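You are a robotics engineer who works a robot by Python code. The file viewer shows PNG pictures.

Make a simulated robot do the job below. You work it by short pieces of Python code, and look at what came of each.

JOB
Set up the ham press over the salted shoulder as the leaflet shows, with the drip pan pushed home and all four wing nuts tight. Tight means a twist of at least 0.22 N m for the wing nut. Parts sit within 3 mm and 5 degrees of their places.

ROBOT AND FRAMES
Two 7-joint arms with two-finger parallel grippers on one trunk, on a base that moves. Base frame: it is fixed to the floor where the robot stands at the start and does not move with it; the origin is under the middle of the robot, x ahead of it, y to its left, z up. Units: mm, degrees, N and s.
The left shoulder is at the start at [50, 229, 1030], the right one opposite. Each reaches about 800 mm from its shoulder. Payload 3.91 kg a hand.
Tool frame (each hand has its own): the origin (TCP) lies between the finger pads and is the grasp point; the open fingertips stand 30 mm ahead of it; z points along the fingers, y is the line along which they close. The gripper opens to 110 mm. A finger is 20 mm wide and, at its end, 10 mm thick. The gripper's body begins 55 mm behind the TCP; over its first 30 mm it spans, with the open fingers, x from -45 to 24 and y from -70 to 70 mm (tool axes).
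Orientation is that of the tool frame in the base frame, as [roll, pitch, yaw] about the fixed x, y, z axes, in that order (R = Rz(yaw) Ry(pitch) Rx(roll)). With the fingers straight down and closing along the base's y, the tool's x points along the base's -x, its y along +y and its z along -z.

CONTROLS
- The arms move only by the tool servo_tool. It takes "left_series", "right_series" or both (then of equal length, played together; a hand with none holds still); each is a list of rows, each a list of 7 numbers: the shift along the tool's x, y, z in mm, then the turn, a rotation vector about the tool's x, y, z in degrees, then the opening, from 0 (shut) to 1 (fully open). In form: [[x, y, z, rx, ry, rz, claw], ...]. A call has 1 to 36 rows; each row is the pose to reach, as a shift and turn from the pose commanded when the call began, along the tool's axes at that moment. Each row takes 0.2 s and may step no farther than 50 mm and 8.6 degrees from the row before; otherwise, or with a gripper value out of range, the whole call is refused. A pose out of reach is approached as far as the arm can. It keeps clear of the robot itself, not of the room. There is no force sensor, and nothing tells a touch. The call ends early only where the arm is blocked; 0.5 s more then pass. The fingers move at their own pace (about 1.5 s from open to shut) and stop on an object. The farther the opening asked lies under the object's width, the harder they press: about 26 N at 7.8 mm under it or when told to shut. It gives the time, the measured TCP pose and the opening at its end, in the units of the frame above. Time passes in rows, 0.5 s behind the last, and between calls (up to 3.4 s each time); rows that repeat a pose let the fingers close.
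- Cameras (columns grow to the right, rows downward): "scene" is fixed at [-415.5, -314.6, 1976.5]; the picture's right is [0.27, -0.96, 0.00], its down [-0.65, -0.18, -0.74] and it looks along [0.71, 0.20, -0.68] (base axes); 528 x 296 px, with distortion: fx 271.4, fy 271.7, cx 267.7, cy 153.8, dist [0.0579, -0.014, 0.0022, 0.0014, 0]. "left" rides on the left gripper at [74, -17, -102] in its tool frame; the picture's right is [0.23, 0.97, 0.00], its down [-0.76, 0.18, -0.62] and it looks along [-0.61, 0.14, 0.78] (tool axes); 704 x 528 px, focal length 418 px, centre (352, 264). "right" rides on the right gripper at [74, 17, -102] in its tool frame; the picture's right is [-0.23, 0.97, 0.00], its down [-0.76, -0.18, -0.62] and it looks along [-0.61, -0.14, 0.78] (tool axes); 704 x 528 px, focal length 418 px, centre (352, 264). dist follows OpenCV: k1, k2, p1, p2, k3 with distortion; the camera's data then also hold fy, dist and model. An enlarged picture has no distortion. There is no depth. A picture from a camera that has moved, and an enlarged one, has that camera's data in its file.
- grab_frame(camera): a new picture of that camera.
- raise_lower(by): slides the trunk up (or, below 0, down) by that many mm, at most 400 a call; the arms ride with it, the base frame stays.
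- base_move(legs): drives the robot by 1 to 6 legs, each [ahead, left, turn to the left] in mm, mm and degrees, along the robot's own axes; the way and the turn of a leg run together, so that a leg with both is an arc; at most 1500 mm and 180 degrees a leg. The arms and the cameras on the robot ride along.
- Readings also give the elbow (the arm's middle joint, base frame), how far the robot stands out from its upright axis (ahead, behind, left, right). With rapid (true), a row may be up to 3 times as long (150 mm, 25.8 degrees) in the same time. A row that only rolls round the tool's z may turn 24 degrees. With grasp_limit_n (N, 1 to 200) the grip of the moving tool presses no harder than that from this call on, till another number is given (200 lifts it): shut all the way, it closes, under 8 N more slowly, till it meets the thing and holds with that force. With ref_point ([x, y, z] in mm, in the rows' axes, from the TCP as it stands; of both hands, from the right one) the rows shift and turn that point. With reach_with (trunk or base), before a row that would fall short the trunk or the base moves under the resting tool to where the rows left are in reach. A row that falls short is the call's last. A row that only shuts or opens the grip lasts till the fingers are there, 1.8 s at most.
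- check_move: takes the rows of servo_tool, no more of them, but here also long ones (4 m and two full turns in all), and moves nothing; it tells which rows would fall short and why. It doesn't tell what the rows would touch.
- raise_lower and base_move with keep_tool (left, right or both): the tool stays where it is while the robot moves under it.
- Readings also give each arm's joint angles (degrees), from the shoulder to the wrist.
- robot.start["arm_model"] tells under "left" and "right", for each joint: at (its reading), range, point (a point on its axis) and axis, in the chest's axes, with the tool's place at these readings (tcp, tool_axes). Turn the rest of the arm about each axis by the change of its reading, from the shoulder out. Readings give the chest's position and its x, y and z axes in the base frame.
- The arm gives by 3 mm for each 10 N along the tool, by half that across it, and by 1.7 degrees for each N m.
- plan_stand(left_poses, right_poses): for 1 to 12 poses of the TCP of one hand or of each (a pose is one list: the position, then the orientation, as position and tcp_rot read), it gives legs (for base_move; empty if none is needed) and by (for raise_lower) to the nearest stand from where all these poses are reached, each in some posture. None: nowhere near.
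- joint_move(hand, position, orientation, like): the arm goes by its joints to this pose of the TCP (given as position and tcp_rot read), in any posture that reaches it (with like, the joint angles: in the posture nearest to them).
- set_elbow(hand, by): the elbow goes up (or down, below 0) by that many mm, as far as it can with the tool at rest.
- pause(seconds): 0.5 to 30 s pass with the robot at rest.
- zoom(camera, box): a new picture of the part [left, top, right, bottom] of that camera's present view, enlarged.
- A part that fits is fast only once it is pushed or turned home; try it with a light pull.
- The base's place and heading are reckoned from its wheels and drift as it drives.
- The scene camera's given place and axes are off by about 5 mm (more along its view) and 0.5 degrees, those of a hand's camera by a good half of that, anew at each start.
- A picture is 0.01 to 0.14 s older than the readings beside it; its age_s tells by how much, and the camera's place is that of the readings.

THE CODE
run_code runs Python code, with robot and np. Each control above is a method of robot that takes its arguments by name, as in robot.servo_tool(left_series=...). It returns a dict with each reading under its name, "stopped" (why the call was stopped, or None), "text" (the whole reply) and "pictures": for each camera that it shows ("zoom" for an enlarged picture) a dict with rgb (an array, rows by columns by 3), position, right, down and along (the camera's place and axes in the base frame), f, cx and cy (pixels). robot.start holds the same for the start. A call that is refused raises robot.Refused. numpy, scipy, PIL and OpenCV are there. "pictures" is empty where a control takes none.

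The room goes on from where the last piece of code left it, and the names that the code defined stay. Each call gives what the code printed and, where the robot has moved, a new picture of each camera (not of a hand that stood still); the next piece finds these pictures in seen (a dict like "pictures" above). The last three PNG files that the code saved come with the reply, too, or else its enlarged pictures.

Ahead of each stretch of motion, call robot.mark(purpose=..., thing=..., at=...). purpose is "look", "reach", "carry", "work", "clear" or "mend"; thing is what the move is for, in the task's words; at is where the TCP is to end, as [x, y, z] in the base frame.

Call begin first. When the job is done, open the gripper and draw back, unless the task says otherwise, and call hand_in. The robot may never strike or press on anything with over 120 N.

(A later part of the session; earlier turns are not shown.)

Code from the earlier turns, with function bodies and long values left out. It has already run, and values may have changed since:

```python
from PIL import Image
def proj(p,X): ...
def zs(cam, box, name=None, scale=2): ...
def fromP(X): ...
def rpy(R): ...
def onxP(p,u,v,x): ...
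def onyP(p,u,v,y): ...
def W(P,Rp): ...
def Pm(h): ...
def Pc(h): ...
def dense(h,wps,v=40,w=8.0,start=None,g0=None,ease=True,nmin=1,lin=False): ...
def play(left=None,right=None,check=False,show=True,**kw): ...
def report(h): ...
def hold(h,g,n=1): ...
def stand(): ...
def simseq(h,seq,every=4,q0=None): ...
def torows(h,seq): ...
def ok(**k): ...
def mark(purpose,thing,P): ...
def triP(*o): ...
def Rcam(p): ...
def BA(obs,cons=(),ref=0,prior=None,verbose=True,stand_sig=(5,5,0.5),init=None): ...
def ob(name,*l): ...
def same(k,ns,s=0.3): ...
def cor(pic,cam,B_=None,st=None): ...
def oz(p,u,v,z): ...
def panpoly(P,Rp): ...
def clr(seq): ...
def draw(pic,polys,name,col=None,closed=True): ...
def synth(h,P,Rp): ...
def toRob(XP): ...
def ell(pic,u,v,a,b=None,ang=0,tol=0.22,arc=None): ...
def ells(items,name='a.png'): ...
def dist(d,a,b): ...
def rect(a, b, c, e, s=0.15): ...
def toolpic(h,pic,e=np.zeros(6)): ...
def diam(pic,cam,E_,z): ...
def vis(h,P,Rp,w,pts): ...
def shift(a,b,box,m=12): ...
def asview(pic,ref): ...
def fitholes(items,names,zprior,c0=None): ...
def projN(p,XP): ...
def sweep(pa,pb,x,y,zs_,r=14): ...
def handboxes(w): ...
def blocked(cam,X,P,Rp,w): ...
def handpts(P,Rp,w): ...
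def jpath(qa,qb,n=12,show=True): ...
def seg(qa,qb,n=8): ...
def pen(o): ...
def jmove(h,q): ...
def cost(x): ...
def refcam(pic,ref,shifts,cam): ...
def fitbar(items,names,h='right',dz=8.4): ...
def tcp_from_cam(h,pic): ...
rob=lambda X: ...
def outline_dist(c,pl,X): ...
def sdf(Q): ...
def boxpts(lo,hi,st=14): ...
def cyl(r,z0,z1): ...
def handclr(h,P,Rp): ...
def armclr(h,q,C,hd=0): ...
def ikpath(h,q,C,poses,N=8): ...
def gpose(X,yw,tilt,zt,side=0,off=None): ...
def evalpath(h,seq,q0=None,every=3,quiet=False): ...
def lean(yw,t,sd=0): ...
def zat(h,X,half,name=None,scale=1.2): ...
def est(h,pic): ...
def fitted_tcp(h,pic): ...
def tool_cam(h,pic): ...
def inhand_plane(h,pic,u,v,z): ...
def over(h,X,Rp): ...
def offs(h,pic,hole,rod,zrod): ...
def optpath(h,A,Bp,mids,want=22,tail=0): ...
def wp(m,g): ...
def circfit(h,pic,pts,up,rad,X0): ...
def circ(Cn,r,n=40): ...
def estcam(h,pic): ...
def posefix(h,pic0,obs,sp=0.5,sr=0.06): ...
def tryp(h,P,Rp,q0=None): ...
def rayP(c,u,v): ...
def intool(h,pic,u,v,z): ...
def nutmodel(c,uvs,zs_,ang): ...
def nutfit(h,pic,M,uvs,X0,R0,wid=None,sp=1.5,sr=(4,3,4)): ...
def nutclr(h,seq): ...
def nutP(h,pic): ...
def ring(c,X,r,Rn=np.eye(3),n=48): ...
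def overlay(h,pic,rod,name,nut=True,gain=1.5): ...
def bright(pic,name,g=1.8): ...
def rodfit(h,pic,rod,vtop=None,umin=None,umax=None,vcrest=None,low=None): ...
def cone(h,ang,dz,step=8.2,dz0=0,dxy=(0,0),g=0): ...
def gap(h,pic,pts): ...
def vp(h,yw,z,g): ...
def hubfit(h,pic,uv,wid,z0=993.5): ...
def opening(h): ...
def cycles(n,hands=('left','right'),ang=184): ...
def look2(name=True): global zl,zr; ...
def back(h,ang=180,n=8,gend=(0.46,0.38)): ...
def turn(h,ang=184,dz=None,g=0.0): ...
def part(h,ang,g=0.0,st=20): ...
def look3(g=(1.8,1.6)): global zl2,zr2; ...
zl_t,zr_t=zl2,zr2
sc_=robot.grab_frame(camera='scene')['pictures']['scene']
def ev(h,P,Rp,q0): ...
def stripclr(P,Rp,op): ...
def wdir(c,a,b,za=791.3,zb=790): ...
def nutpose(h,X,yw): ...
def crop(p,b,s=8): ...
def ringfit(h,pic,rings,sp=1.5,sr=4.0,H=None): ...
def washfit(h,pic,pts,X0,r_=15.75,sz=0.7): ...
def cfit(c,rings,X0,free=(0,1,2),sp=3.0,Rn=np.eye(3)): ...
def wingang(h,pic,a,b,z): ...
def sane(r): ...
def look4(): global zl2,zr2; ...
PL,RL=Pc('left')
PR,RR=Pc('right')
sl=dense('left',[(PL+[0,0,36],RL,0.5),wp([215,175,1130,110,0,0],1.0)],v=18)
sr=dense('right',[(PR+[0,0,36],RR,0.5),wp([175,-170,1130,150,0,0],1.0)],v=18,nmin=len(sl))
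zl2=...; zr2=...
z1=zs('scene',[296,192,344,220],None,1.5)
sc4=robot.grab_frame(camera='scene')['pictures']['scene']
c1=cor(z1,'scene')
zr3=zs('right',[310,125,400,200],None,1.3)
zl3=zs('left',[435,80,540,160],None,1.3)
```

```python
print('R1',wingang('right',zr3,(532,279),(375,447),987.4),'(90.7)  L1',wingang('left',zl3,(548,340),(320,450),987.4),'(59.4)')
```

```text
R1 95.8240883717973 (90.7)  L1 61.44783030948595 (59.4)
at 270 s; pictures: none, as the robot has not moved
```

```python
Image.fromarray(zr_t['rgb']).save('zt.png')
for z_ in (1000.5,):
    print('then',wingang('right',zr_t,(150,388),(650,480),z_),'now',wingang('right',zr3,(640,268),(290,615),z_))
    print('L1 now',wingang('left',zl3,(740,345),(190,600),z_))
print([oz(cor(zr_t,'right'),*p,1000.5) for p in ((150,388),(650,480))],[oz(cor(zr3,'right'),*p,1000.5) for p in ((640,268),(290,615))])
```

```text
then 94.3398886246201 now 94.09549619809827
L1 now 60.834994217307695
[array([ 142.33, -123.68, 1000.5 ]), array([ 144.83, -156.62, 1000.5 ])] [array([ 144.49, -156.45, 1000.5 ]), array([ 142.08, -122.77, 1000.5 ])]
at 270 s; pictures: zt.png
```

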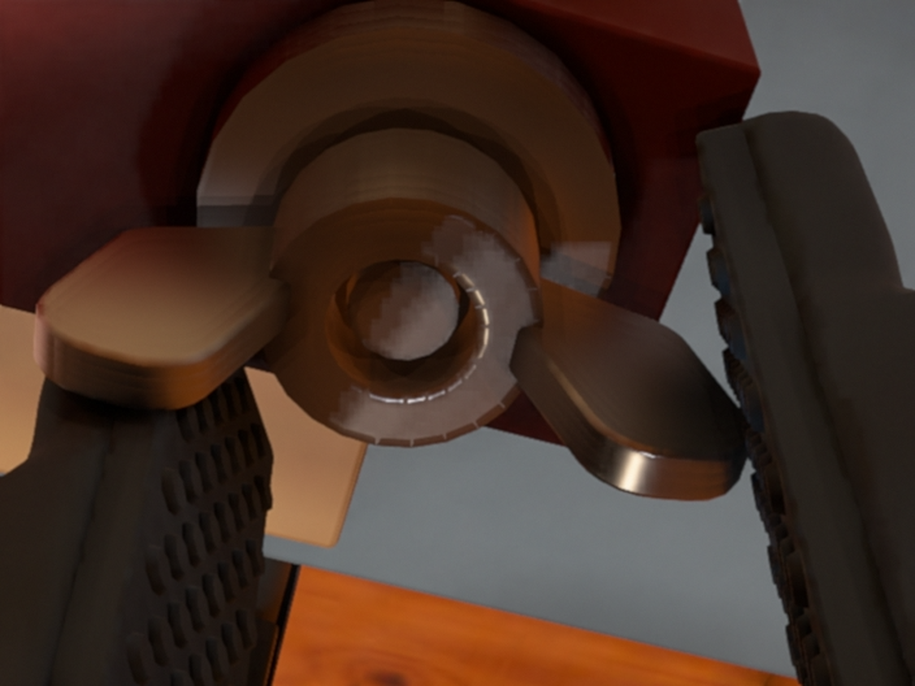

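Request:
hand_in()

```text
Handed in.
```

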